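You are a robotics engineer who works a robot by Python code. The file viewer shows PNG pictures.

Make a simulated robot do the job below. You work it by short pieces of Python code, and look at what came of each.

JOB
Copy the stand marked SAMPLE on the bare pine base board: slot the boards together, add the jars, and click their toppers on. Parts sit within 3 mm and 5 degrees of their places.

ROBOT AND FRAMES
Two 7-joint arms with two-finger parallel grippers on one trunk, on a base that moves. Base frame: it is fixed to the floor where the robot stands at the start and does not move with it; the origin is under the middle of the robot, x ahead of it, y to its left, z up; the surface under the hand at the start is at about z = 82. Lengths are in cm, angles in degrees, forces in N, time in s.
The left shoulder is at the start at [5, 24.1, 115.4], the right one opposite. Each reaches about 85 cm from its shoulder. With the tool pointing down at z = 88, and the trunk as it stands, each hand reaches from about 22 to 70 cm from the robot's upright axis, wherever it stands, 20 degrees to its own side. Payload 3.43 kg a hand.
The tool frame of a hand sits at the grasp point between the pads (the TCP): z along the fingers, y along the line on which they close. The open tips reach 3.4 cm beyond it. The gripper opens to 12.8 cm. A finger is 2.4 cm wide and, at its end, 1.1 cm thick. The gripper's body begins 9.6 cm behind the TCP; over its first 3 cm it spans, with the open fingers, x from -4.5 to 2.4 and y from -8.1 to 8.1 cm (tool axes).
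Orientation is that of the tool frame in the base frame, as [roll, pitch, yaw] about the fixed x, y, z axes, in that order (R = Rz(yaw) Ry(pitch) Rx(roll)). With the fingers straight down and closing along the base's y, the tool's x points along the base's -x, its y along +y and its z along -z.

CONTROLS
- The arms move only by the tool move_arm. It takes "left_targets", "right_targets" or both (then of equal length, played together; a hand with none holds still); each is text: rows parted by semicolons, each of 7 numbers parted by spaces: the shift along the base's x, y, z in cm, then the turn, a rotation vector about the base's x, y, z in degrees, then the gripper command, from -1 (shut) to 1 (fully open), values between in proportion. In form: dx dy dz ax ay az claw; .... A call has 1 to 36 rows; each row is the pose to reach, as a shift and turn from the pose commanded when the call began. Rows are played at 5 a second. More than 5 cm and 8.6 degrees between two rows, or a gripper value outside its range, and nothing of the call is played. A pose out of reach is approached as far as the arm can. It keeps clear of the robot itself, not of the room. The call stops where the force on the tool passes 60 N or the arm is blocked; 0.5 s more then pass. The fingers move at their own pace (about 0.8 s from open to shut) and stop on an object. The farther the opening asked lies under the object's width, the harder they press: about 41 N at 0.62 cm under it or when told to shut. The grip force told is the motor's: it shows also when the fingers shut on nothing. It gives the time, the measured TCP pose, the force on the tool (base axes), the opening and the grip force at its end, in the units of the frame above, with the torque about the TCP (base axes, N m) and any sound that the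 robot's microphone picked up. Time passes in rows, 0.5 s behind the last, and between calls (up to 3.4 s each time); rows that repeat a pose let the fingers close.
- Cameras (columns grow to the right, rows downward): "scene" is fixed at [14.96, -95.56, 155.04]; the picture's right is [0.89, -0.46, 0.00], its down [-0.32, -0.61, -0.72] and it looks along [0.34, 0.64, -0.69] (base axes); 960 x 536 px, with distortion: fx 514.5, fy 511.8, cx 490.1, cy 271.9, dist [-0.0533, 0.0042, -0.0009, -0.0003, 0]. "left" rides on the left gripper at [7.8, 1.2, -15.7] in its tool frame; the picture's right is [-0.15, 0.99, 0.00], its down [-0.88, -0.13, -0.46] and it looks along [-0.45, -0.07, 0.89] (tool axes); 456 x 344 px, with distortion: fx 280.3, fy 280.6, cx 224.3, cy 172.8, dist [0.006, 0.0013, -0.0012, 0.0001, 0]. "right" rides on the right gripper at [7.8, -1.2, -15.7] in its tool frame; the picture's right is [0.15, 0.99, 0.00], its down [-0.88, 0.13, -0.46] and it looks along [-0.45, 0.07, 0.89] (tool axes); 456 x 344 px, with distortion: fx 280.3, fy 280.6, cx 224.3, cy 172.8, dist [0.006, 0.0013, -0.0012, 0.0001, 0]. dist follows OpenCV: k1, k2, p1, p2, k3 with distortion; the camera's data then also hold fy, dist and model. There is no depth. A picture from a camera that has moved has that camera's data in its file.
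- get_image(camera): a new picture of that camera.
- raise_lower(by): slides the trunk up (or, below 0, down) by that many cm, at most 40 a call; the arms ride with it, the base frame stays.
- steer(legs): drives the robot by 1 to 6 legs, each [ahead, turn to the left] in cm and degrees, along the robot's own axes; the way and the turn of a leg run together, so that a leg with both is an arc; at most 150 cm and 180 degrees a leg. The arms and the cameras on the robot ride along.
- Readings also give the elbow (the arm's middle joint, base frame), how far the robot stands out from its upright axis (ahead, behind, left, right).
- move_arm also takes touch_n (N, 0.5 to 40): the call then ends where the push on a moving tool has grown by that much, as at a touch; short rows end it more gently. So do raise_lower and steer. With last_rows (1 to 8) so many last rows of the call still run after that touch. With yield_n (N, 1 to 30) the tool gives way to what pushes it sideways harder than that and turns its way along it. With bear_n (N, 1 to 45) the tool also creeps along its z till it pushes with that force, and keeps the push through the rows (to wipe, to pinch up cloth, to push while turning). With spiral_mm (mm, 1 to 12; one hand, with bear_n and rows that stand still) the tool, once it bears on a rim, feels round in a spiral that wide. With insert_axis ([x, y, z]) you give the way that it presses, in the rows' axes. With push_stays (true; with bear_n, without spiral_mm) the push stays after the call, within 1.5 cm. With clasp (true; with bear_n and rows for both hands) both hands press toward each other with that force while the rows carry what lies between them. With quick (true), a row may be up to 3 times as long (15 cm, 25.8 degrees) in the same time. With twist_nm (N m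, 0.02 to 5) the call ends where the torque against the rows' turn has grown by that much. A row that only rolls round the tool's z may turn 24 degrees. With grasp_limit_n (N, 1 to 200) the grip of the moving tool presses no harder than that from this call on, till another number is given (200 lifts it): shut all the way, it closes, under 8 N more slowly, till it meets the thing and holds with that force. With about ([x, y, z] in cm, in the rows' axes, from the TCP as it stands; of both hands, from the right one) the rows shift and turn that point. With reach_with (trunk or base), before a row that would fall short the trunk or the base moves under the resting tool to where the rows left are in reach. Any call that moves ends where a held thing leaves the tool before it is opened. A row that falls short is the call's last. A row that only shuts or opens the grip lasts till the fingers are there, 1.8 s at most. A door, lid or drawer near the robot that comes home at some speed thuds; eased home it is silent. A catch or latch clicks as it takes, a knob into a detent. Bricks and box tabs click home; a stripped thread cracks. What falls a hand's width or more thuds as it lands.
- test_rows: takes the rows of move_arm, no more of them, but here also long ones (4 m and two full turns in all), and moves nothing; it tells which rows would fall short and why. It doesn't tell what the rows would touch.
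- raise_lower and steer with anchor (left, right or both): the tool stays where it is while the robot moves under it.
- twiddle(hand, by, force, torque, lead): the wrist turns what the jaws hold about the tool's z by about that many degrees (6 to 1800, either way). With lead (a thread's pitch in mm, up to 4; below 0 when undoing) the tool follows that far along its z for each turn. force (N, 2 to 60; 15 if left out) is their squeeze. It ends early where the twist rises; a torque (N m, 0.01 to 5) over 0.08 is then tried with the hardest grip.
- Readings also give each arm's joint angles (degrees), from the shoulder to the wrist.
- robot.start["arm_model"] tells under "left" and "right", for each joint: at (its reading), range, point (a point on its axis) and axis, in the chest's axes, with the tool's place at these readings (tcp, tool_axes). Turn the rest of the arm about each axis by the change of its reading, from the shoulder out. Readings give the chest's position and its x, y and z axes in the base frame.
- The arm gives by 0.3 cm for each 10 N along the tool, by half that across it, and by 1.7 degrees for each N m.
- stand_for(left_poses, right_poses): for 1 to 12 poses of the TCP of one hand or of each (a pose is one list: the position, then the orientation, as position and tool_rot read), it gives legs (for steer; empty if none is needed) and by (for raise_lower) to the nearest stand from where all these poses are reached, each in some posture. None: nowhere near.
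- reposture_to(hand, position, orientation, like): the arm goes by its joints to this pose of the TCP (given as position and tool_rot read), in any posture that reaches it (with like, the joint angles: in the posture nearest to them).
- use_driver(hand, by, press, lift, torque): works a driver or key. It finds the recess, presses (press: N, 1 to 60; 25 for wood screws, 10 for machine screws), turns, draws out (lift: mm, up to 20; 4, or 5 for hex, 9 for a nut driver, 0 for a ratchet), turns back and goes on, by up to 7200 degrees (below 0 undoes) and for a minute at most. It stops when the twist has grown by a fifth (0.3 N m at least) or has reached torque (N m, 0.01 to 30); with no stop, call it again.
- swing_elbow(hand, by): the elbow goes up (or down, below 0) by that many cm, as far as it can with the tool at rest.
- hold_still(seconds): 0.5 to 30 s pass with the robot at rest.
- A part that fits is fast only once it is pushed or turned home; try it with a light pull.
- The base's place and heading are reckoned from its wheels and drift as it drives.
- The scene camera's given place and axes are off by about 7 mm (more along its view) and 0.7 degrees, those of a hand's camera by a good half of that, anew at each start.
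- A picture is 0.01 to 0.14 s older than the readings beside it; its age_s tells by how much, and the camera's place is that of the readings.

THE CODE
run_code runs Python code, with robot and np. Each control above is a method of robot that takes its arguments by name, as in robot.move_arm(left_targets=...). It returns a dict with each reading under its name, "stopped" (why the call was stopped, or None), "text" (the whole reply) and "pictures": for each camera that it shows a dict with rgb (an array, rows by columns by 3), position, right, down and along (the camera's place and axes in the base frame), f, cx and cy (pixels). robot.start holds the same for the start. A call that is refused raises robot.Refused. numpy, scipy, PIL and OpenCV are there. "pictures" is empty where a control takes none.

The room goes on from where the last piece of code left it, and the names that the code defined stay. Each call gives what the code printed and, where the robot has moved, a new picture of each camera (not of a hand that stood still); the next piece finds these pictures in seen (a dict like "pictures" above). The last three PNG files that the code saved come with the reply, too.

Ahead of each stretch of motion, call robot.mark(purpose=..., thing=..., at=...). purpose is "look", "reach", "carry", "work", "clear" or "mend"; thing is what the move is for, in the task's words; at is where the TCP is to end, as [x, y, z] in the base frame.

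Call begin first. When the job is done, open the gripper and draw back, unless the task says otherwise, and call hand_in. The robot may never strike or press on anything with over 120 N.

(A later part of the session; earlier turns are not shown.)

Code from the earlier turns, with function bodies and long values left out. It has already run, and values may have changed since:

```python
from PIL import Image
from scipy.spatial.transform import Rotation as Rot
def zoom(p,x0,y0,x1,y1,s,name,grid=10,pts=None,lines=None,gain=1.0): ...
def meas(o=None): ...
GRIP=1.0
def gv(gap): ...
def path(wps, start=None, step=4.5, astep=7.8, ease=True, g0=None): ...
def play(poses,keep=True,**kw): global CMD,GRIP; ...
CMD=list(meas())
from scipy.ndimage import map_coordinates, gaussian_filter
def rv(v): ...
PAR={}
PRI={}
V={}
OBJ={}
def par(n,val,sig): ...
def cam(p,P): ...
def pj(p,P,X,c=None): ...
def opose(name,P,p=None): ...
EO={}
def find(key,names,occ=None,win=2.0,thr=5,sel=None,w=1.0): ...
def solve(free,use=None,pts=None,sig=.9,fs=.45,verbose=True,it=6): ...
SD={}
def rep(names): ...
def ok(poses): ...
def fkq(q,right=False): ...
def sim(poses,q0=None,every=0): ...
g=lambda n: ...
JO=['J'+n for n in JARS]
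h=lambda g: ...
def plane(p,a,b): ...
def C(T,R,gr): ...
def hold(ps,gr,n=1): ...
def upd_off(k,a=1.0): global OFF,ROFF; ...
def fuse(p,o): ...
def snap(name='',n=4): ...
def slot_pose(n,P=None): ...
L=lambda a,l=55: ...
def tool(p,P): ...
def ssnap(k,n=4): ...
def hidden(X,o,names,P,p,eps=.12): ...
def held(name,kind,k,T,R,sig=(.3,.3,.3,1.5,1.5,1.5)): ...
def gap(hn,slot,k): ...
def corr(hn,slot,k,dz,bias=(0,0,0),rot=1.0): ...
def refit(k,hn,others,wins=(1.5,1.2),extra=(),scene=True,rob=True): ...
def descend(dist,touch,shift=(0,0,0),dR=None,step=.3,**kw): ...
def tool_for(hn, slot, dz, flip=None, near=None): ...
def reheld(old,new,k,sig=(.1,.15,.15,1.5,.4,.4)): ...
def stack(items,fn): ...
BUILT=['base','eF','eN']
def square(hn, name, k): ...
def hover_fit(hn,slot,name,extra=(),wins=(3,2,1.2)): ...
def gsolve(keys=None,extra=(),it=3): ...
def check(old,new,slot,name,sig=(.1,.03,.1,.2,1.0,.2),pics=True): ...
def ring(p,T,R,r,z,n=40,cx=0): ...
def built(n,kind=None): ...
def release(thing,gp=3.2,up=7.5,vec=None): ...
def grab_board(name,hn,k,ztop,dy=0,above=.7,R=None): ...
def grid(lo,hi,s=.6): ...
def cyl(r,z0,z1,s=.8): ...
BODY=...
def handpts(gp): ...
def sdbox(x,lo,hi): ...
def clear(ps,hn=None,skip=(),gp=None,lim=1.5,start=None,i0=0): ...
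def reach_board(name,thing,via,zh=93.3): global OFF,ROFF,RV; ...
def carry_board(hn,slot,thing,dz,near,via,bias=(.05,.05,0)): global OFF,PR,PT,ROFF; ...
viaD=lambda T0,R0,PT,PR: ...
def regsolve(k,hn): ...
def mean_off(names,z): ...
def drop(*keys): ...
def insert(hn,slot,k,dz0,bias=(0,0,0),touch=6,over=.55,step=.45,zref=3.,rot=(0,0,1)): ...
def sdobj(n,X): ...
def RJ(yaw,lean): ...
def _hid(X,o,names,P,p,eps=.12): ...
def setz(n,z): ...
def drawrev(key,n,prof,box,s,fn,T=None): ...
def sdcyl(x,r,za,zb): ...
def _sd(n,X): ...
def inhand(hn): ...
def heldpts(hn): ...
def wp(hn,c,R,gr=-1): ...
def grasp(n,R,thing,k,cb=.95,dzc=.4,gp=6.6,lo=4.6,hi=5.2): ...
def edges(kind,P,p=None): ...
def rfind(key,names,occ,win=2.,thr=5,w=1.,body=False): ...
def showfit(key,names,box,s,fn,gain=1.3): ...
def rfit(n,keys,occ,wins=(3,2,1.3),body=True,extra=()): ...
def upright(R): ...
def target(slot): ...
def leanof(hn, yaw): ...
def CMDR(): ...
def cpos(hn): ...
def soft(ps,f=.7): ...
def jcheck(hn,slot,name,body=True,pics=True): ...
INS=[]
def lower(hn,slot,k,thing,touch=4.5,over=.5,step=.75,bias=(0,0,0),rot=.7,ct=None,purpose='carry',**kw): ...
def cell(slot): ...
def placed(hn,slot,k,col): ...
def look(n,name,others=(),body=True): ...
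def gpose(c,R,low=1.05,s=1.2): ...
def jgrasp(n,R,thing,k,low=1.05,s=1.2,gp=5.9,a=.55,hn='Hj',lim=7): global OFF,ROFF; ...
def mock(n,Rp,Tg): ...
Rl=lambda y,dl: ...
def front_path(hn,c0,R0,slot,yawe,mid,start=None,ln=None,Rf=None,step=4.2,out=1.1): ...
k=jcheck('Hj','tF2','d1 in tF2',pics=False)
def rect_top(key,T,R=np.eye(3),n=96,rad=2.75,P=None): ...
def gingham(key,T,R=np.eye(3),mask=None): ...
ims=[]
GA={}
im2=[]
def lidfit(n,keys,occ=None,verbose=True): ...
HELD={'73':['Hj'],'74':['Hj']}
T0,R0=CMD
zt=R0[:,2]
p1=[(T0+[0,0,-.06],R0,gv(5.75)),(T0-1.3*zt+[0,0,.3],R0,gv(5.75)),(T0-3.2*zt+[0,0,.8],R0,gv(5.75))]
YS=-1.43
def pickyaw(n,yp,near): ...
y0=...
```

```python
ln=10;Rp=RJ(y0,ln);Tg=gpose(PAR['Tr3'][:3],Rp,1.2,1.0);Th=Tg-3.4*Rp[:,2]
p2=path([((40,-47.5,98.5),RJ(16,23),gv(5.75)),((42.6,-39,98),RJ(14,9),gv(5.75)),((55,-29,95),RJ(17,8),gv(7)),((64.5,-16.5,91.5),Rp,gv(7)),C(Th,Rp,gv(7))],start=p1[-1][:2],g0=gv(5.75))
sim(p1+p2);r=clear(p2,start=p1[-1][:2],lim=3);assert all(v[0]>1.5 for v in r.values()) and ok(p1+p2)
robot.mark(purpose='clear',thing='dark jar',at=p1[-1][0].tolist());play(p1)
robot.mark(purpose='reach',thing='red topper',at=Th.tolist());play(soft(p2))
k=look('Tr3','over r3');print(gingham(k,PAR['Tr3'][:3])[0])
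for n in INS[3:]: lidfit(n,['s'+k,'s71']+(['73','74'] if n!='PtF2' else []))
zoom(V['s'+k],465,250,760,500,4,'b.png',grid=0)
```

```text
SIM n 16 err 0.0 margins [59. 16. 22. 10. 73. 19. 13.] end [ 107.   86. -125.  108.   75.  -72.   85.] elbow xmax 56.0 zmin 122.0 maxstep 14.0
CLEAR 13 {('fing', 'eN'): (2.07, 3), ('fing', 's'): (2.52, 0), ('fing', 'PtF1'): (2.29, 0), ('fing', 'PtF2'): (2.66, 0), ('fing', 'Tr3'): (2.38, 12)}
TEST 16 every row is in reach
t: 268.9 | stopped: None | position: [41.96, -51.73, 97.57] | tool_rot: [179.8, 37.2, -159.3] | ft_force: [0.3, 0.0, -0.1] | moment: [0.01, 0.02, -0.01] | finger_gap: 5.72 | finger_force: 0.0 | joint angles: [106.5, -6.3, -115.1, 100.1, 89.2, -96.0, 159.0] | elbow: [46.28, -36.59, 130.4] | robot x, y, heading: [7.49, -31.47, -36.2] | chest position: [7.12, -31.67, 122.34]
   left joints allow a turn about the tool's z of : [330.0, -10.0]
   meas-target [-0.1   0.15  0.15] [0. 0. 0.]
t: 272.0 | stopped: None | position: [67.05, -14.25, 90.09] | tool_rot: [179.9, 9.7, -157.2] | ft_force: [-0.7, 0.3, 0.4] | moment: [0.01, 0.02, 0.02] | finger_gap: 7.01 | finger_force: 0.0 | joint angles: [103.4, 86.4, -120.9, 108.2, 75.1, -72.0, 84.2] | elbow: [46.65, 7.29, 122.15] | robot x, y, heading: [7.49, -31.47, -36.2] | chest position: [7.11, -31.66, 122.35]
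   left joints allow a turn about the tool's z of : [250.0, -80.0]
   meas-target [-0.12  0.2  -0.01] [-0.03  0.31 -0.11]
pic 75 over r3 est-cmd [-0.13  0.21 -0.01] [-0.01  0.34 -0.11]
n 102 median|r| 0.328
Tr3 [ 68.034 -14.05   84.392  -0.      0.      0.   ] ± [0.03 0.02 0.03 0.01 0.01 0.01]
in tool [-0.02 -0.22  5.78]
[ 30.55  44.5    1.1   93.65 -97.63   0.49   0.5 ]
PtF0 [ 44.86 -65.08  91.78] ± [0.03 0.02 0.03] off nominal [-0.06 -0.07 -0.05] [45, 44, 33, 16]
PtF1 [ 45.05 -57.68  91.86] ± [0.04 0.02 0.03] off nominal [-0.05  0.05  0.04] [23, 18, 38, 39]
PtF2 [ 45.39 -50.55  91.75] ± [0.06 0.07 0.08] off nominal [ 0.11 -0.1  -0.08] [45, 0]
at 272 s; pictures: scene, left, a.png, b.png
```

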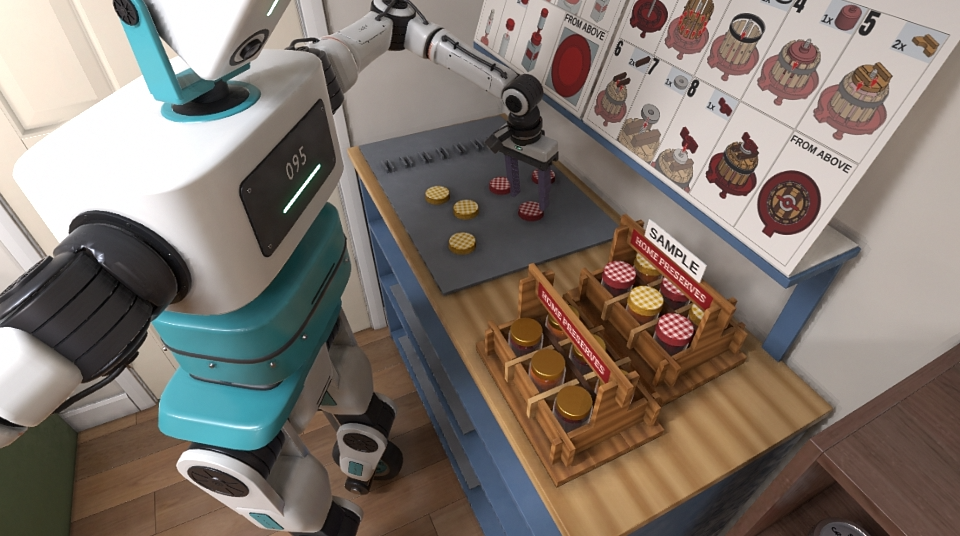

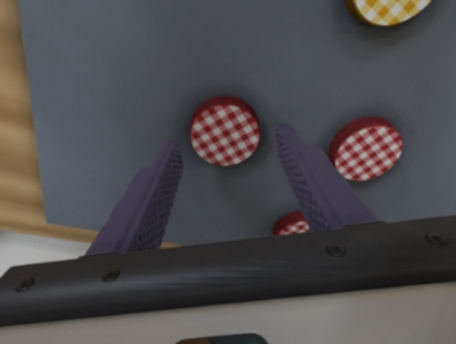

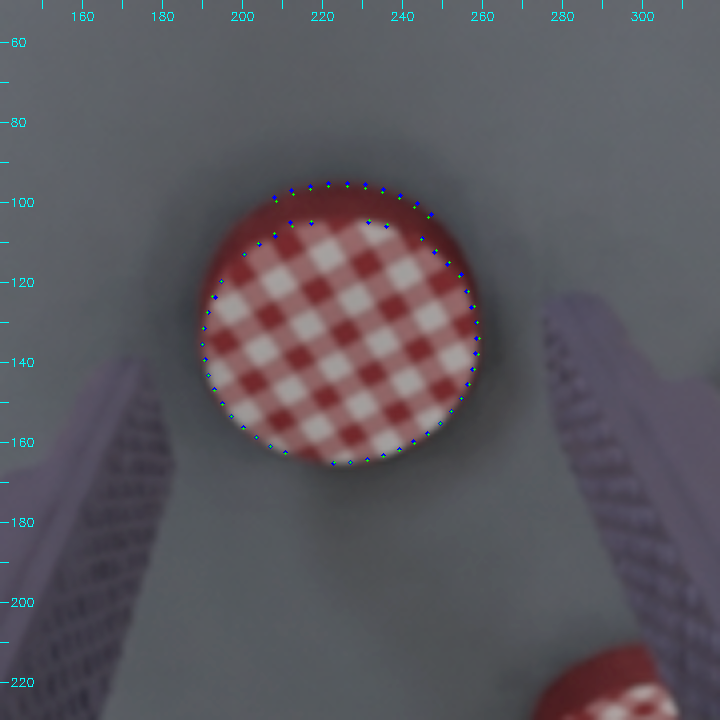

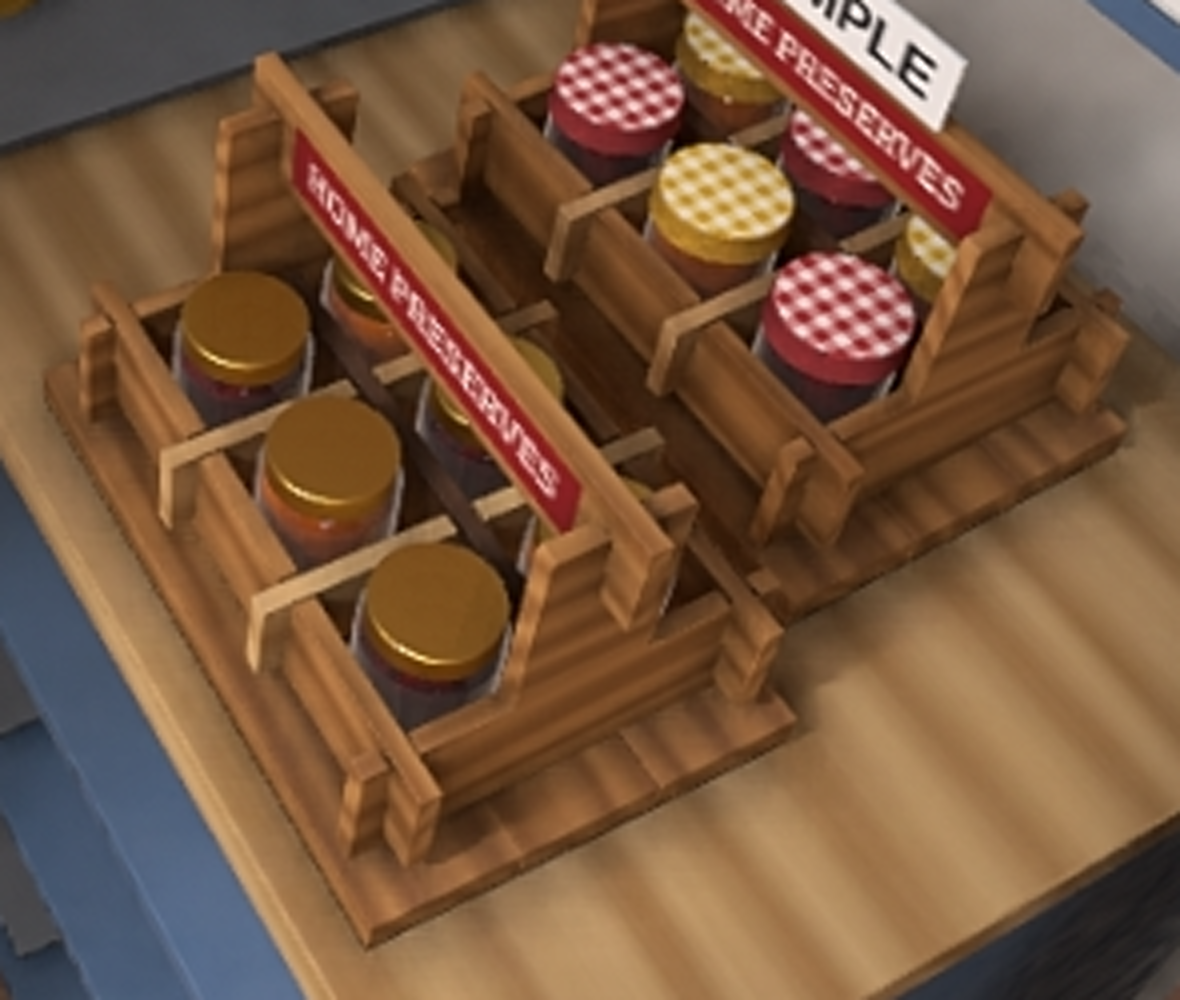

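```python
k=jgrasp('Tr3',Rp,'red topper',k,low=1.2,s=1.0,gp=6.5,a=.6,hn='Ht')
print(gingham(k,opose('Ht',PAR,V[k])[0])[0])
```

```text
CLEAR 3 {('fing', 'Tr3'): (0.29, 2), ('fing', 'table'): (0.39, 2)}
t: 274.8 | stopped: None | position: [67.72, -14.19, 86.78] | tool_rot: [-180.0, 9.9, -157.1] | ft_force: [-0.2, -0.1, -0.4] | moment: [0.0, -0.03, 0.03] | finger_gap: 5.69 | finger_force: 7.9 | joint angles: [98.9, 83.8, -122.7, 104.9, 73.6, -65.5, 85.5] | elbow: [47.67, 6.68, 122.37] | robot x, y, heading: [7.49, -31.47, -36.2] | chest position: [7.11, -31.67, 122.34]
   left joints allow a turn about the tool's z of : [250.0, -80.0]
   meas-target [-0.02  0.15  0.03] [-0.04  0.29 -0.1 ]
pic 76 Tr3 closed est-cmd [-0.06  0.2   0.07] [ 0.    0.21 -0.07]
n 87 median|r| 0.217
Ht [ 0.022  0.127  0.017 -0.439  0.226 -0.   ] ± [0.04 0.02 0.04 0.71 0.72 0.01]
now at [ 68.06 -13.92  84.41] tilt [0.23 0.44] in tool [-0.01  0.04  2.46]
[  27.96   44.      1.1    93.29 -111.06    0.47    0.49]
at 275 s; pictures: scene, left, a.png
```

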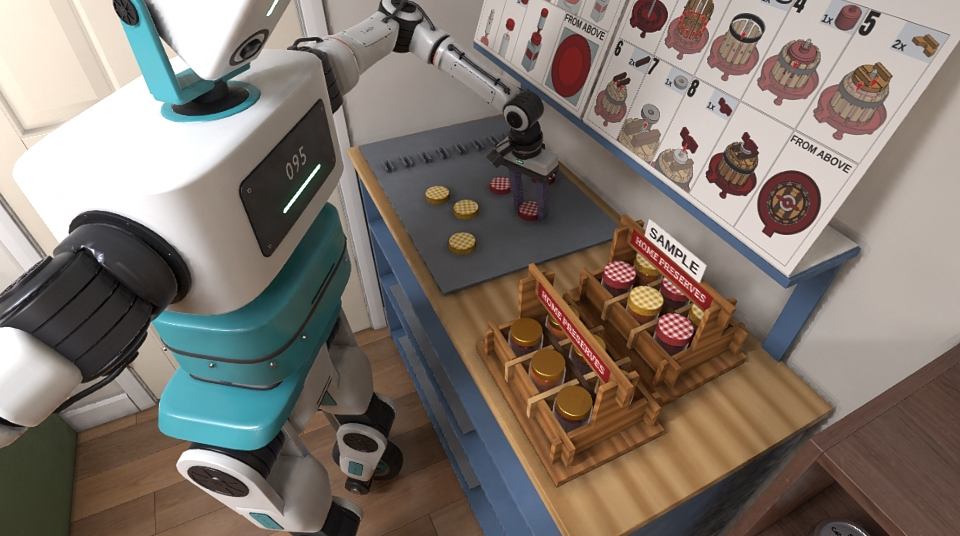

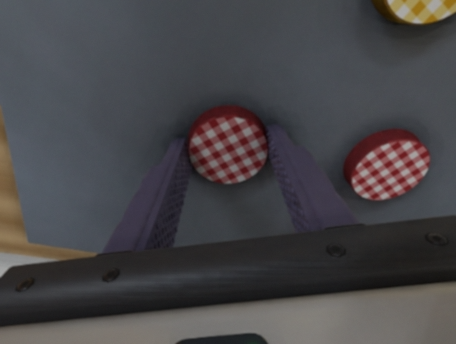

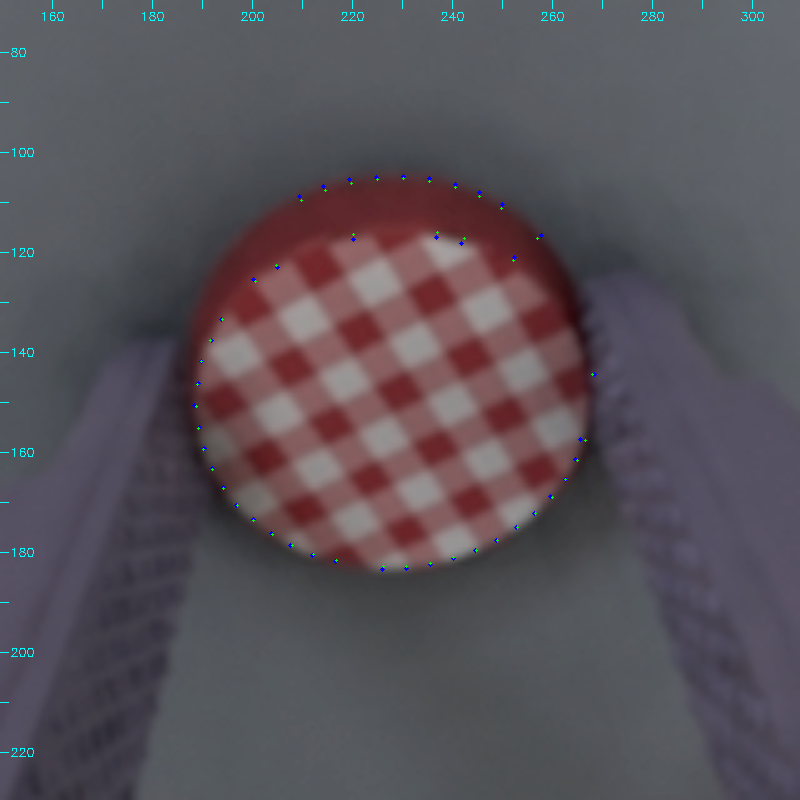

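```python
def patfix(hn,k,n=2,mask=None):
    for _ in range(n):
        T,R=opose(hn,PAR,V[k]);Rr=np.linalg.inv(upright(R));b,_im=gingham(k,T,Rr,mask);a=np.radians(b[1])
        d=[(ph-np.sign(ph)*90)*b[2]/360 for ph in b[3:5]];dw=Rr@np.array([d[0]*np.cos(a)-d[1]*np.sin(a),d[0]*np.sin(a)+d[1]*np.cos(a),0])
        if OBJ[hn]['mode']=='held': PAR[hn][:3]+=(tool(V[k],PAR)[1]@OBJ[hn]['R0']).T@dw
        else: PAR[hn][:3]+=dw
    print('pattern',b,'in tool' ,inhand(hn)[0].round(3) if OBJ[hn]['mode']=='held' else PAR[hn][:3].round(2));return b[1]
def toolyaw(R): return np.degrees(np.arctan2(-R[0,1],R[1,1]))
def tfix(k,hn='Ht'):
    PAR[hn][2:5]=0;ga=patfix(hn,k);PRI[hn]=(PAR[hn].copy(),np.array([.03,.03,.05,.5,.5,.01]));OBJ[hn]['ga']=ga-toolyaw(tool(V[k],PAR)[1])
def placeyaw(near,hn='Ht'):
    y=YS-OBJ[hn]['ga'];return y+90*round((near-y)/90)
tfix(k);upd_off(k)
yp=placeyaw(-23);print('yaw',yp)
c0=opose('Ht',PAR,V[k])[0];L0={y:leanof('Ht',y) for y in(12,0,-8,-20,yp)};R0=CMDR();OFF=np.zeros(3);ROFF=np.zeros(3)
def seat(slot): return PAR['P'+slot][:3]*[1,1,0]+[0,0,91.79+.38]
ct=seat('tF0')
p3=path([(CMD[0]+[-.8,-.5,3],CMD[1],-1),wp('Ht',(56,-29,92.5),L0[12]),wp('Ht',(43,-39.5,95.2),L0[0]),wp('Ht',(40.5,-48,95.5),L0[-8]),wp('Ht',(41.8,-59,95.4),L0[-20]),wp('Ht',ct+[-.5,.4,2.5],L0[yp])])
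sim(p3);r=clear(p3,'Ht',i0=1,lim=2);assert all(v[0]>.6 for v in r.values()) and ok(p3)
robot.mark(purpose='carry',thing='red topper',at=p3[-1][0].tolist());o=play(soft(p3),grasp_limit_n=40)
def tcheck(slot,name,lid=True,pics=True,hn='Ht'):
    k=snap(name);sk=ssnap(k);PRI['p'+k]=(np.zeros(6),np.array([.06]*3+[.06]*3));occ=[hn]+BUILT+INS;n='P'+slot
    PRI[n]=(PAR[n].copy(),np.array([.06,.06,.03,.01,.01,.01]))
    for win in(2,1.5,1.2):
        for key in(k,sk):
            find(key,BUILT,occ=occ,win=win)
            if lid: rfind(key,[n],occ,win=win)
        rfind(sk,[hn],occ,win=win)
        solve(['p'+k]+([n] if lid else []),use=[u for u in EO if u[0] in(k,sk) and u[1] in BUILT+[hn,n]],it=4,verbose=win<1.5)
    rep(['p'+k]+([n] if lid else []));q=PAR[hn].copy();patfix(hn,k,n=1);print('moved in hand',(PAR[hn]-q)[:3].round(3))
    T,R=opose(hn,PAR,V[k]);print('top-seat',(T-seat(slot)).round(2),'tilt',np.degrees(R[:2,2]).round(2))
    if pics: showfit(k,[n]+BUILT,(140,40,320,220),5,'a.png');showfit(sk,[hn,n],(465,260,690,500),4,'b.png')
    return k
k=tcheck('tF0','r3 over tF0')
```

```text
pattern [ 27.76  44.     1.1   89.77 -90.27   0.47   0.48] in tool [-0.051 -0.015  2.48 ]
yaw -22.5046972377666
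SIM n 16 err 0.0 margins [65. 23. 26.  8. 75. 32. 40.] end [  97.    0. -102.   78.   89.  -80.   91.] elbow xmax 56.0 zmin 122.0 maxstep 12.0
CLEAR 16 {('held', 'PtF1'): (1.53, 15), ('held', 'PtF0'): (1.29, 15), ('fing', 'PtF1'): (1.73, 15), ('held', 's'): (1.27, 15), ('fing', 'eF'): (1.2, 15), ('fing', 's'): (1.43, 15), ('fing', 'PtF0'): (1.86, 15), ('held', 'eF'): (0.94, 15)}
TEST 16 every row is in reach
t: 278.8 | stopped: None | position: [43.89, -64.37, 97.16] | tool_rot: [-179.8, 10.0, 157.8] | ft_force: [-0.4, 0.2, 0.2] | moment: [0.02, 0.0, 0.01] | finger_gap: 5.64 | finger_force: 38.3 | joint angles: [97.0, 0.6, -102.1, 78.1, 89.4, -79.8, 91.6] | elbow: [49.32, -34.86, 125.47] | robot x, y, heading: [7.49, -31.47, -36.2] | chest position: [7.17, -31.78, 122.14]
   left joints allow a turn about the tool's z of : [260.0, -80.0]
   meas-target [-0.03  0.11  0.06] [-0.2   0.07  0.27]
pic 77 r3 over tF0 est-cmd [-0.06  0.03  0.1 ] [-0.09  0.1   0.23]
n 1383 median|r| 0.22
p77 [ 0.055  0.063 -0.013 -0.014 -0.047  0.034] ± [0.01 0.01 0.02 0.05 0.05 0.04]
PtF0 [ 44.845 -65.071  91.781  -0.     -0.     -0.   ] ± [0.04 0.04 0.03 0.01 0.01 0.01]
pattern [ 48.19  -1.     1.12  89.96 -90.37   0.41   0.44] in tool [-0.051 -0.016  2.48 ]
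moved in hand [ 0.001 -0.001 -0.   ]
top-seat [-0.49  0.49  2.59] tilt [0.05 0.1 ]
at 279 s; pictures: scene, left, a.png, b.png
```

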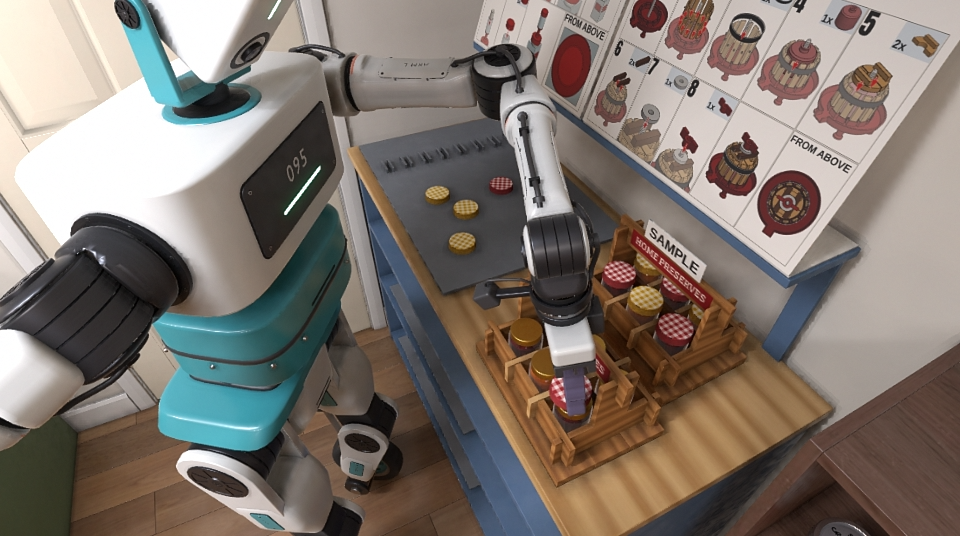

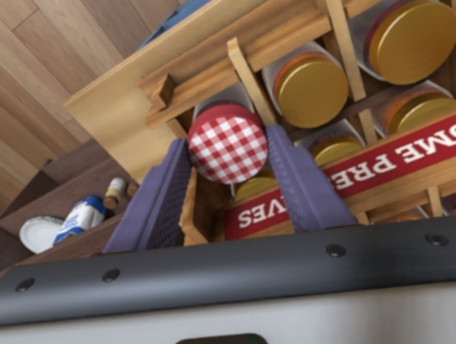

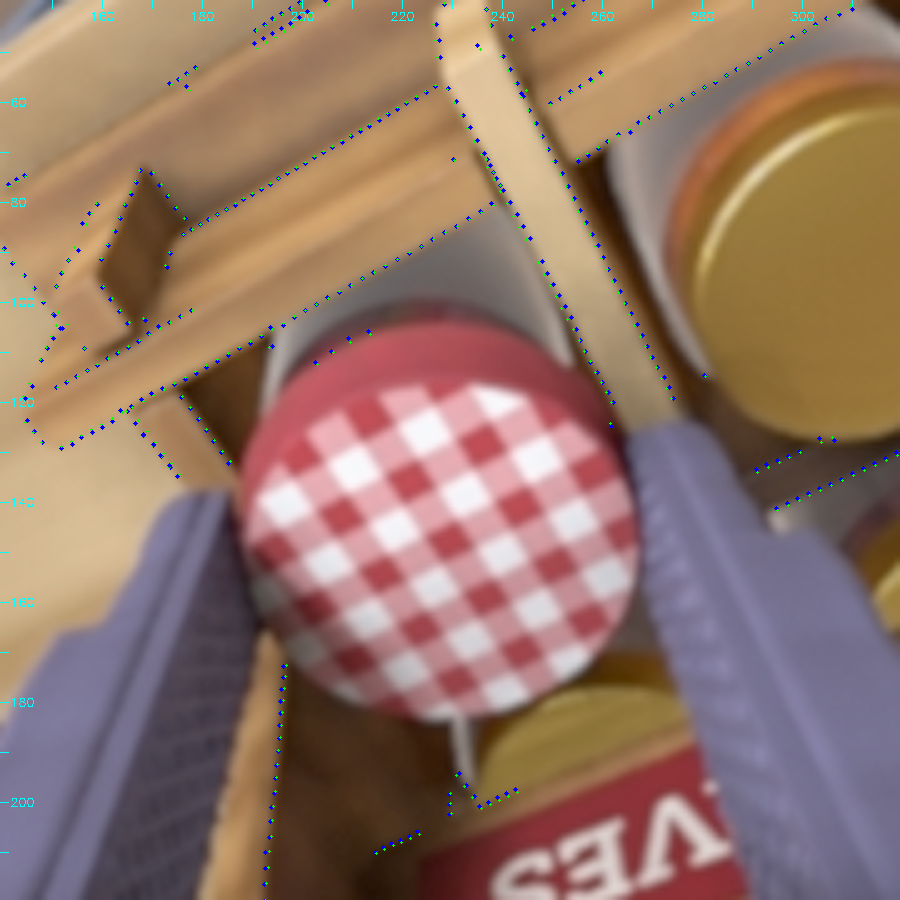

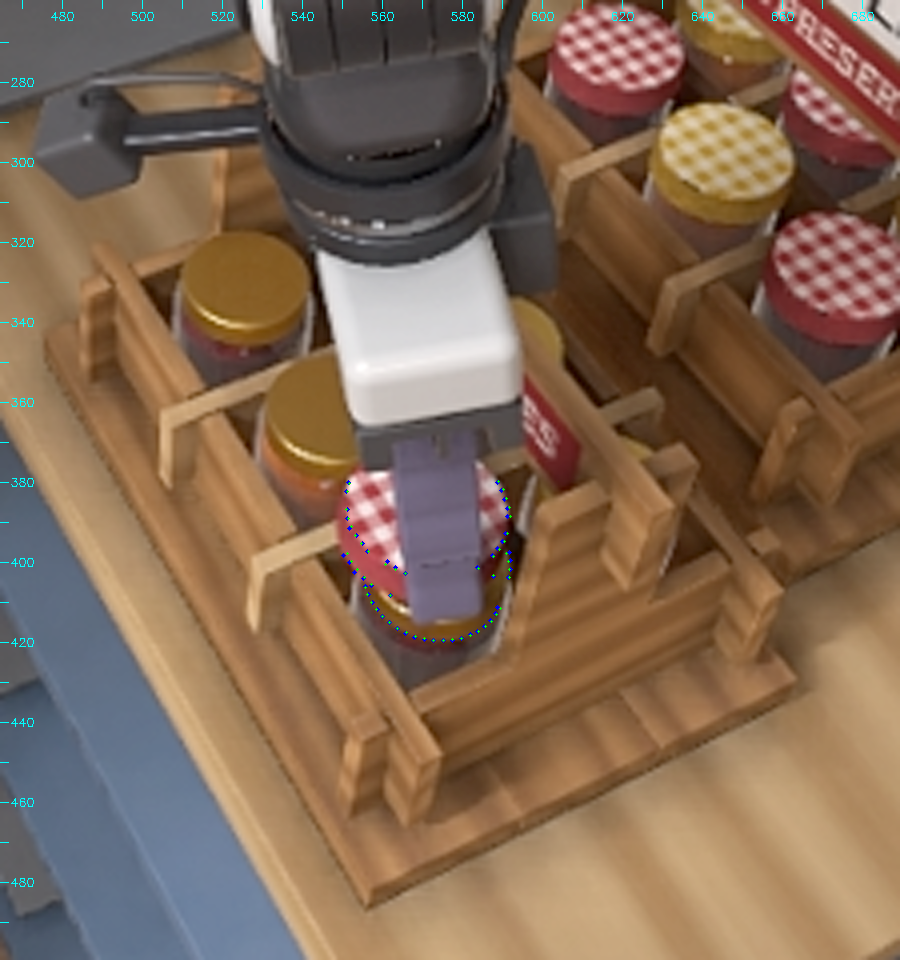

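```python
def tlower(slot,k,thing,touch=5,over=.3,bias=(0,0,0),rot=.5,step=.3,hn='Ht',**kw):
    T,R=opose(hn,PAR,V[k]);Tt,Rt_=tool(V[k],PAR);ct=seat(slot);dR=rv(rot*Rot.from_matrix(upright(R)).as_rotvec(degrees=True));dz=T[2]-ct[2]
    Tn=np.r_[ct[:2],T[2]]+np.array(bias)+dR@(Tt-T);Tc=CMD[0]+Tn-Tt;Rc_=dR@CMD[1]
    zs=[max(dz-2.1,0),max(dz-1.6,.1)]+list(np.arange(dz-1.3,dz+over+.01,step))
    ps=[(Tc-[0,0,z],Rc_,GRIP) for z in zs];z0=last['left_position'][2]
    robot.mark(purpose='carry',thing=thing,at=(Tc-[0,0,dz]).tolist());o=play(ps,touch_n=touch,**kw);print('   sank',round(z0-o['left_position'][2],2),'of',round(dz,2));return o
o=tlower('tF0',k,'red topper')
k=tcheck('tF0','r3 on tF0',lid=False)
```

```text
t: 280.9 | stopped: None | position: [44.35, -64.86, 94.54] | tool_rot: [-179.9, 10.1, 157.9] | ft_force: [1.7, -1.2, 2.5] | moment: [-0.06, -0.1, 0.01] | finger_gap: 5.64 | finger_force: 38.5 | joint angles: [94.1, -0.4, -103.5, 75.8, 87.0, -77.8, 91.0] | elbow: [49.25, -34.99, 123.95] | robot x, y, heading: [7.49, -31.47, -36.2] | chest position: [7.17, -31.78, 122.14]
   left joints allow a turn about the tool's z of : [260.0, -80.0]
   heard : snap
   meas-target [-0.06  0.11  0.22] [-0.19 -0.03  0.39]
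   sank 2.62 of 2.59
pic 78 r3 on tF0 est-cmd [-0.06  0.05  0.3 ] [-0.23 -0.09  0.33]
n 1239 median|r| 0.182
p78 [ 0.028  0.001  0.084  0.023 -0.008  0.03 ] ± [0.01 0.01 0.01 0.05 0.05 0.04]
pattern [ 49.92  -1.     1.12  89.41 -90.68   0.41   0.45] in tool [-0.05  -0.018  2.48 ]
moved in hand [ 0.    -0.003 -0.   ]
top-seat [-0.02 -0.05  0.09] tilt [-0.12  0.15]
at 281 s; pictures: scene, left, a.png, b.png
```

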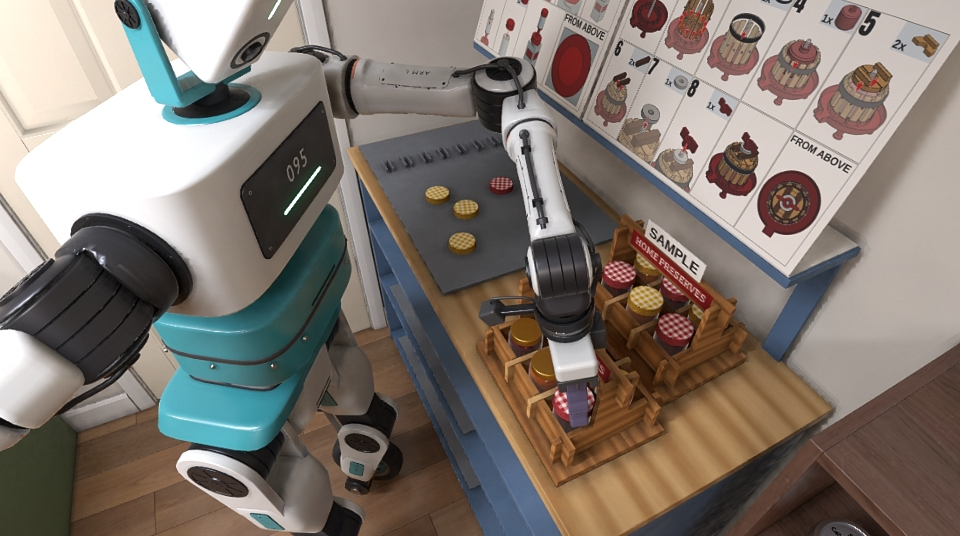

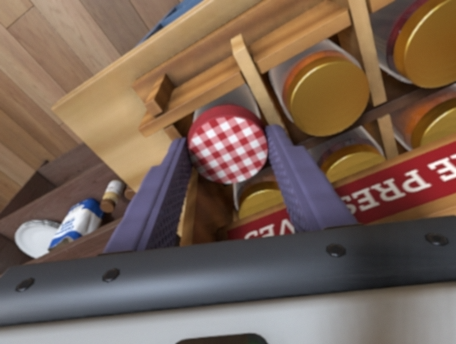

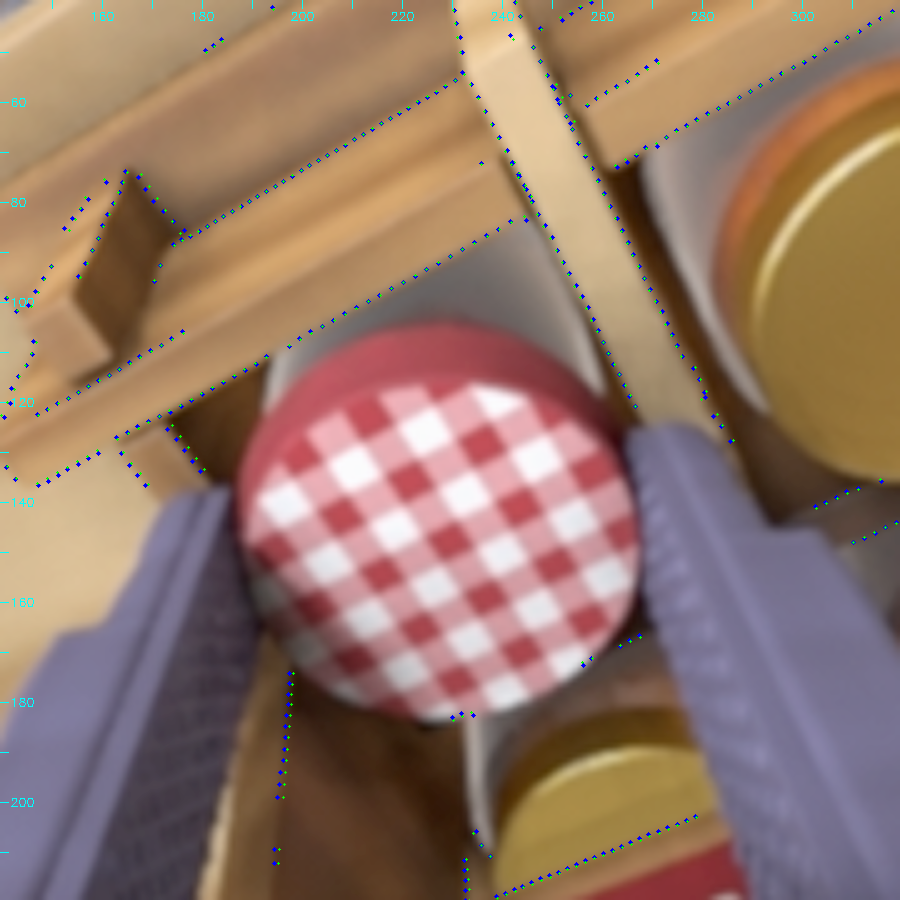

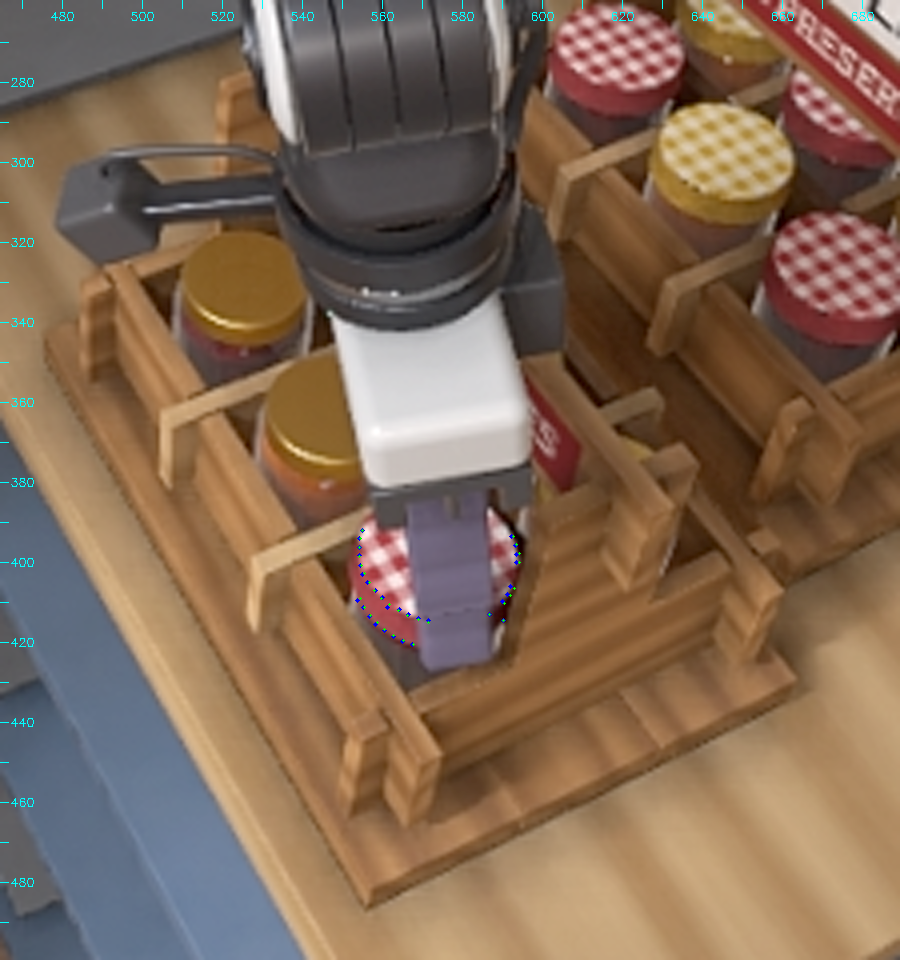

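```python
def pull(thing,up=.35):
    Tm,Rm=meas();T=np.r_[CMD[0][:2],Tm[2]+up];ps=[(T,CMD[1],GRIP)]*3
    robot.mark(purpose='work',thing=thing,at=T.tolist());o=play(ps);return o
o=pull('red topper')
print(o['text'])
```

```text
t: 281.6 | stopped: None | position: [44.41, -65.0, 94.95] | tool_rot: [-179.9, 9.8, 157.7] | ft_force: [-0.9, 0.8, -2.5] | moment: [0.01, 0.0, 0.01] | finger_gap: 5.64 | finger_force: 38.4 | joint angles: [94.2, -0.3, -103.2, 75.6, 87.5, -78.2, 90.7] | elbow: [49.14, -35.0, 123.66] | robot x, y, heading: [7.49, -31.47, -36.2] | chest position: [7.19, -31.8, 122.14]
   left_mean force : [-0.13, -0.05, -2.74]
   right_mean force : [-0.06, -0.21, -0.14]
   left joints allow a turn about the tool's z of : [260.0, -80.0]
   meas-target [ 0.   -0.03  0.06] [-0.08  0.24  0.19]
t: 281.6
left_position: [44.41, -65.0, 94.95]
left_tool_rot: [-179.9, 9.8, 157.7]
left_ft_force: [-0.9, 0.8, -2.5]
left_mean force: [-0.13, -0.05, -2.74]
left_moment: [0.01, 0.0, 0.01]
left_finger_gap: 5.64
left_finger_force: 38.4
left_joint angles: [94.2, -0.3, -103.2, 75.6, 87.5, -78.2, 90.7]
left_elbow: [49.14, -35.0, 123.66]
right_position: [-6.04, -82.02, 103.0]
right_tool_rot: [179.9, -0.1, 113.7]
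right_ft_force: [0.5, -0.1, 0.0]
right_mean force: [-0.06, -0.21, -0.14]
right_moment: [-0.01, 0.02, -0.04]
right_finger_gap: 12.8
right_finger_force: 0.0
right_joint angles: [-60.0, 56.5, 83.0, 132.1, -89.8, 114.3, -140.1]
right_elbow: [-29.63, -68.4, 114.05]
left joints allow a turn about the tool's z of: [260.0, -80.0]
trunk travel left (down, up): [-39.5, 0.6]
robot x, y, heading: [7.49, -31.47, -36.2]
stands out: [52.6, 28.0, 29.4, 56.9]
chest position: [7.19, -31.8, 122.14]
chest axes: [[0.8077, -0.5895, -0.0003], [0.5895, 0.8077, 0.0], [0.0002, -0.0002, 1.0]]
at 282 s; pictures: scene
```

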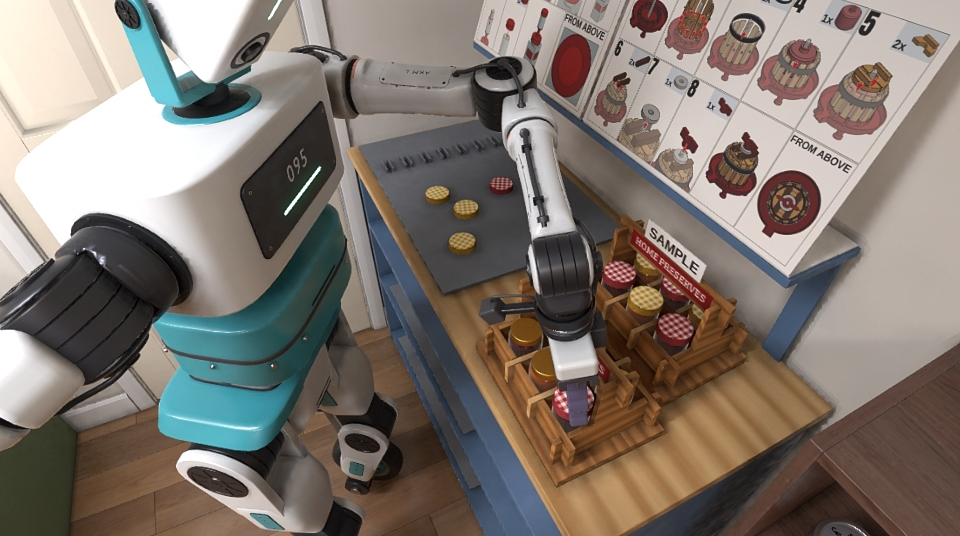

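```python
k=tcheck('tF0','r3 pulled',lid=False,pics=False)
def setback(slot,k,thing,gain=.7,hn='Ht'):
    T,R=opose(hn,PAR,V[k]);c,d=cell(slot);e=(c+d*.5-(T-R[:,2]*4))*[1,1,0];print('to centre',e.round(2))
    if np.linalg.norm(e)<.07: e*=0
    T0=CMD[0]+gain*e;ps=[(T0-[0,0,z],CMD[1],GRIP) for z in(.05,.25,.42,.55)]
    robot.mark(purpose='work',thing=thing,at=ps[-1][0].tolist());return play(ps)
o=setback('tF0',k,'red topper')
k=tcheck('tF0','r3 down',lid=False,pics=False)
T,R=opose('Ht',PAR,V[k]);print('off nominal',(T-slot_pose('tF0')[0]).round(2),(T-8*R[:,2]-slot_pose('tF0')[0]).round(2))
```

```text
pic 79 r3 pulled est-cmd [-0.04  0.04  0.02] [-0.02  0.22  0.32]
n 1294 median|r| 0.184
p79 [-0.035  0.043  0.008  0.016 -0.025  0.033] ± [0.01 0.01 0.01 0.05 0.05 0.04]
pattern [ 49.01  -1.     1.12  89.88 -89.97   0.41   0.45] in tool [-0.05  -0.018  2.48 ]
moved in hand [-0. -0. -0.]
top-seat [-0.07 -0.01  0.31] tilt [ 0.17 -0.05]
to centre [0.2  0.07 0.  ]
t: 282.8 | stopped: None | position: [44.42, -64.81, 94.47] | tool_rot: [180.0, 9.9, 157.7] | ft_force: [1.2, 1.5, 2.1] | moment: [0.07, -0.06, 0.03] | finger_gap: 5.64 | finger_force: 38.2 | joint angles: [93.8, -0.3, -103.3, 75.5, 87.1, -78.1, 90.6] | elbow: [49.31, -34.75, 123.72] | robot x, y, heading: [7.49, -31.47, -36.2] | chest position: [7.16, -31.75, 122.15]
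   left joints allow a turn about the tool's z of : [260.0, -80.0]
   meas-target [-0.13  0.11  0.13] [-0.03  0.11  0.2 ]
pic 80 r3 down est-cmd [-0.19  0.07  0.19] [0.02 0.13 0.26]
n 1205 median|r| 0.177
p80 [ 0.08   0.02   0.077  0.002 -0.002  0.065] ± [0.01 0.01 0.01 0.05 0.05 0.04]
pattern [ 48.91  -1.     1.12  90.21 -89.73   0.41   0.45] in tool [-0.05  -0.017  2.48 ]
moved in hand [-0.     0.001  0.   ]
top-seat [0.03 0.04 0.  ] tilt [ 0.11 -0.08]
off nominal [-0.04 -0.02 -0.01] [-0.05 -0.01 -8.01]
at 283 s; pictures: scene, left
```

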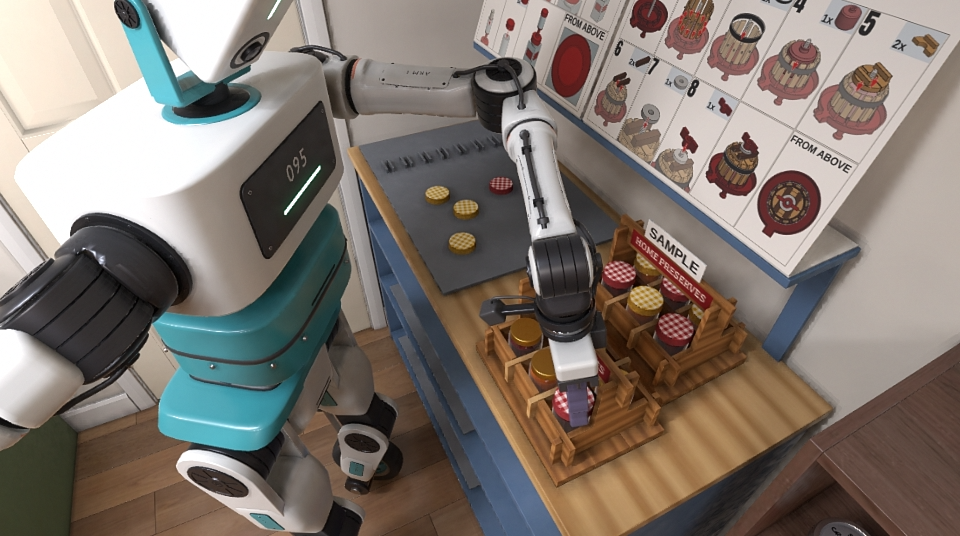

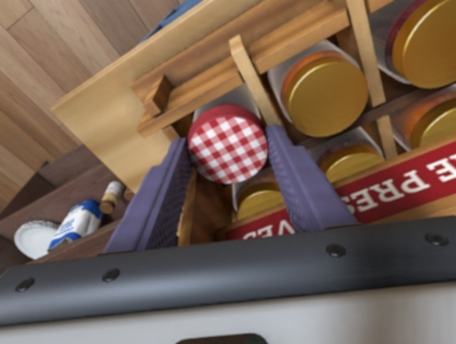

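```python
TOPS=[]
def topped(slot,k,col,hn='Ht'):
    T,R=opose(hn,PAR,V[k]);n='Q'+slot;par(n,np.r_[T,0,0,0],[.1,.1,.1,.01,.01,.01]);OBJ[n]=dict(kind='top',mode='w',pose=n,h=1.5,col=col);INS.append(n);JO.append(n);TOPS.append(n);PAR['P'+slot][:2]=T[:2]
    print(slot,'off nominal',(T-slot_pose(slot)[0]).round(2),(T-8*R[:,2]-slot_pose(slot)[0]).round(2)[:2])
def letgo(k,out,gp=6.1):
    Tt,Rt_=tool(V[k],PAR);T0=(meas()[0]+Tt)/2*.7+CMD[0]*.3;R0=CMD[1];zt=R0[:,2];T0[2]+=.03
    return [(T0,R0,gv(gp)),(T0-1.5*zt+[0,0,.2],R0,gv(gp)),(T0-3*zt+[0,0,.4]+out,R0,gv(gp))]
topped('tF0',k,'r')
p1=letgo(k,np.array([-.9,.6,0]));clear(p1,lim=.8)
y0=pickyaw('Tr2',20.5,0);print(y0)
for ln in(26,29,32,35):
    Rp=RJ(y0,ln);Tg=gpose(PAR['Tr2'][:3],Rp,1.22,.5);Th=Tg-3.4*Rp[:,2]
    pp=[(Th,Rp,gv(7)),(Tg,Rp,gv(7)),(Tg+[-1.6,0,2],Rp,gv(7))];print(ln,Tg.round(1),end=' ');clear(pp,start=pp[0][:2],lim=4,skip=['Tr2'])
print(BODY.min(0),BODY.max(0))
```

```text
tF0 off nominal [-0.04 -0.02 -0.01] [-0.05 -0.01]
CLEAR 3 {('fing', 'eF'): (0.6, 0), ('fing', 'PtF0'): (0.5, 0), ('fing', 'PtF1'): (0.52, 0), ('fing', 'QtF0'): (0.23, 0)}
2.9299999999999997
26 [77.5 -2.8 86.7] CLEAR 3 {('fing', 'table'): (0.34, 1), ('body', 'shelf'): (-0.01, 1)}
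29 [77.3 -2.8 86.7] CLEAR 3 {('fing', 'table'): (0.34, 1), ('body', 'shelf'): (1.26, 1)}
32 [77.1 -2.8 86.7] CLEAR 3 {('fing', 'table'): (0.34, 1), ('body', 'shelf'): (2.53, 1)}
35 [77.  -2.8 86.6] CLEAR 3 {('fing', 'table'): (0.34, 1), ('body', 'shelf'): (3.8, 1)}
[ -4.9  -6.4 -27. ] [10.   6.4 -9.6]
at 283 s; pictures: none, as the robot has not moved
```

```python
ln=33;Rp=RJ(y0,ln);Tg=gpose(PAR['Tr2'][:3],Rp,1.22,.5);Th=Tg-3.4*Rp[:,2]
p2=path([((40.8,-53,98.6),RJ(-16,8),gv(6.1)),((42.6,-40,98.3),RJ(-9,4),gv(6.1)),((55,-29,96),RJ(-4,12),gv(7)),((65,-13,93),RJ(1,26),gv(7)),((72,-4.5,91),Rp,gv(7)),C(Th,Rp,gv(7))],start=p1[-1][:2],g0=gv(6.1))
q=sim(p1+p2);r=clear(p2,start=p1[-1][:2],lim=3)
mock('Tr2',Rp,Tg);c0=PAR['Tr2'][:3];ct=seat('tF2');Rq=RJ(20.5,ln)
MID3=[(69,-11,89.5,4,2),(61,-29,92,6,6),(53,-36.5,93.5,7,10),(43,-39.6,95.3,7,12),(40.4,-46.5,95.6,11,8),(41.7,-50.6,95.2,17,2)]
p3=path([wp('Hm',c0,Rp),wp('Hm',c0+[-2,-.4,2.2],Rp)]+[wp('Hm',m[:3],RJ(m[3],ln-m[4])) for m in MID3]+[wp('Hm',ct+[-.8,-.45,2.5],Rq)],start=p2[-1][:2])
p4=[wp('Hm',ct+[0,0,z],Rq) for z in(2,1,0)]
sim(p3+p4,q0=q);clear(p3,'Hm',start=p2[-1][:2],i0=3,skip=['Tr2'],lim=2);clear(p4,'Hm',start=p4[0][:2],lim=1,gp=5.64);clear(p4[-1:],gp=6.1,start=p4[-1][:2],lim=1)
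assert all(v[0]>1.5 for v in r.values()) and ok(p1[-1:]+p2[::2]+p2[-1:]+p3[1::2]+p4)
robot.mark(purpose='clear',thing='red topper',at=p1[-1][0].tolist());play(p1)
robot.mark(purpose='reach',thing='red topper',at=Th.tolist());play(soft(p2))
k=look('Tr2','over r2');GA['Tr2']=patfix('Tr2',k)
```

```text
SIM n 21 err 0.0 margins [67. 23. 25.  9. 74. 33. 55.] end [  99.  103. -122.  104.   52.  -47.   59.] elbow xmax 56.0 zmin 120.0 maxstep 12.0
CLEAR 18 {('fing', 'eF'): (2.6, 0), ('fing', 's'): (2.33, 0), ('fing', 'PtF0'): (2.82, 0), ('fing', 'PtF1'): (2.52, 0), ('fing', 'QtF0'): (2.38, 0), ('fing', 'eN'): (2.59, 3), ('fing', 'Tr2'): (2.15, 17)}
SIM n 21 err 0.0 margins [69. 23. 22.  9. 81. 14. 15.] end [  99.    1. -114.  102.   81.  -95.  157.] elbow xmax 56.0 zmin 120.0 maxstep 11.0
CLEAR 18 {('held', 'PtF2'): (1.32, 17), ('fing', 'PtF1'): (1.62, 17), ('held', 'eN'): (1.19, 17), ('fing', 'eN'): (1.22, 17), ('fing', 's'): (1.24, 17), ('held', 's'): (1.33, 17), ('fing', 'PtF2'): (1.77, 17), ('held', 'PtF1'): (1.81, 17)}
CLEAR 3 {('fing', 'eN'): (0.32, 2), ('fing', 's'): (0.83, 0), ('held', 'eN'): (0.51, 0), ('held', 'PtF2'): (-0.65, 2), ('fing', 'PtF2'): (0.28, 2), ('fing', 'PtF1'): (0.6, 2), ('held', 'rF'): (0.82, 2), ('held', 'dN'): (0.75, 2), ('held', 'k'): (0.77, 2)}
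CLEAR 1 {('fing', 'eN'): (0.39, 0), ('fing', 'PtF1'): (0.44, 0), ('fing', 'PtF2'): (0.51, 0)}
TEST 23 every row is in reach
t: 284.0 | stopped: None | position: [42.87, -64.06, 97.84] | tool_rot: [179.9, 10.0, 157.5] | ft_force: [-0.3, -0.1, 0.5] | moment: [-0.01, 0.01, 0.03] | finger_gap: 6.06 | finger_force: 0.1 | joint angles: [96.9, 0.6, -101.2, 80.0, 88.7, -80.8, 93.3] | elbow: [49.53, -34.63, 125.99] | robot x, y, heading: [7.49, -31.47, -36.2] | chest position: [7.19, -31.78, 122.66]
   left joints allow a turn about the tool's z of : [260.0, -80.0]
   meas-target [-0.21 -0.   -0.02] [ 0.03 -0.02  0.02]
t: 288.2 | stopped: None | position: [75.18, -2.92, 89.59] | tool_rot: [-179.9, 32.6, -176.8] | ft_force: [0.0, -0.7, -0.2] | moment: [0.0, -0.02, 0.03] | finger_gap: 7.04 | finger_force: 0.0 | joint angles: [98.5, 102.6, -120.7, 103.7, 53.0, -47.4, 58.3] | elbow: [39.19, 12.54, 120.74] | robot x, y, heading: [7.49, -31.47, -36.2] | chest position: [7.17, -31.67, 122.32]
   left joints allow a turn about the tool's z of : [230.0, -150.0]
   meas-target [-0.05  0.01  0.09] [-0.11  0.39  0.22]
pic 81 over r2 est-cmd [-0.12 -0.01  0.1 ] [-0.02  0.43  0.17]
n 110 median|r| 0.287
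Tr2 [78.361 -2.838 84.395 -0.     0.    -0.   ] ± [0.03 0.02 0.03 0.01 0.01 0.01]
in tool [ 0.06 -0.08  6.13]
pattern [ 27.29 -19.     1.1   90.02  90.06   0.46   0.5 ] in tool [78.35 -2.85 84.39]
at 288 s; pictures: scene, left, a.png
```

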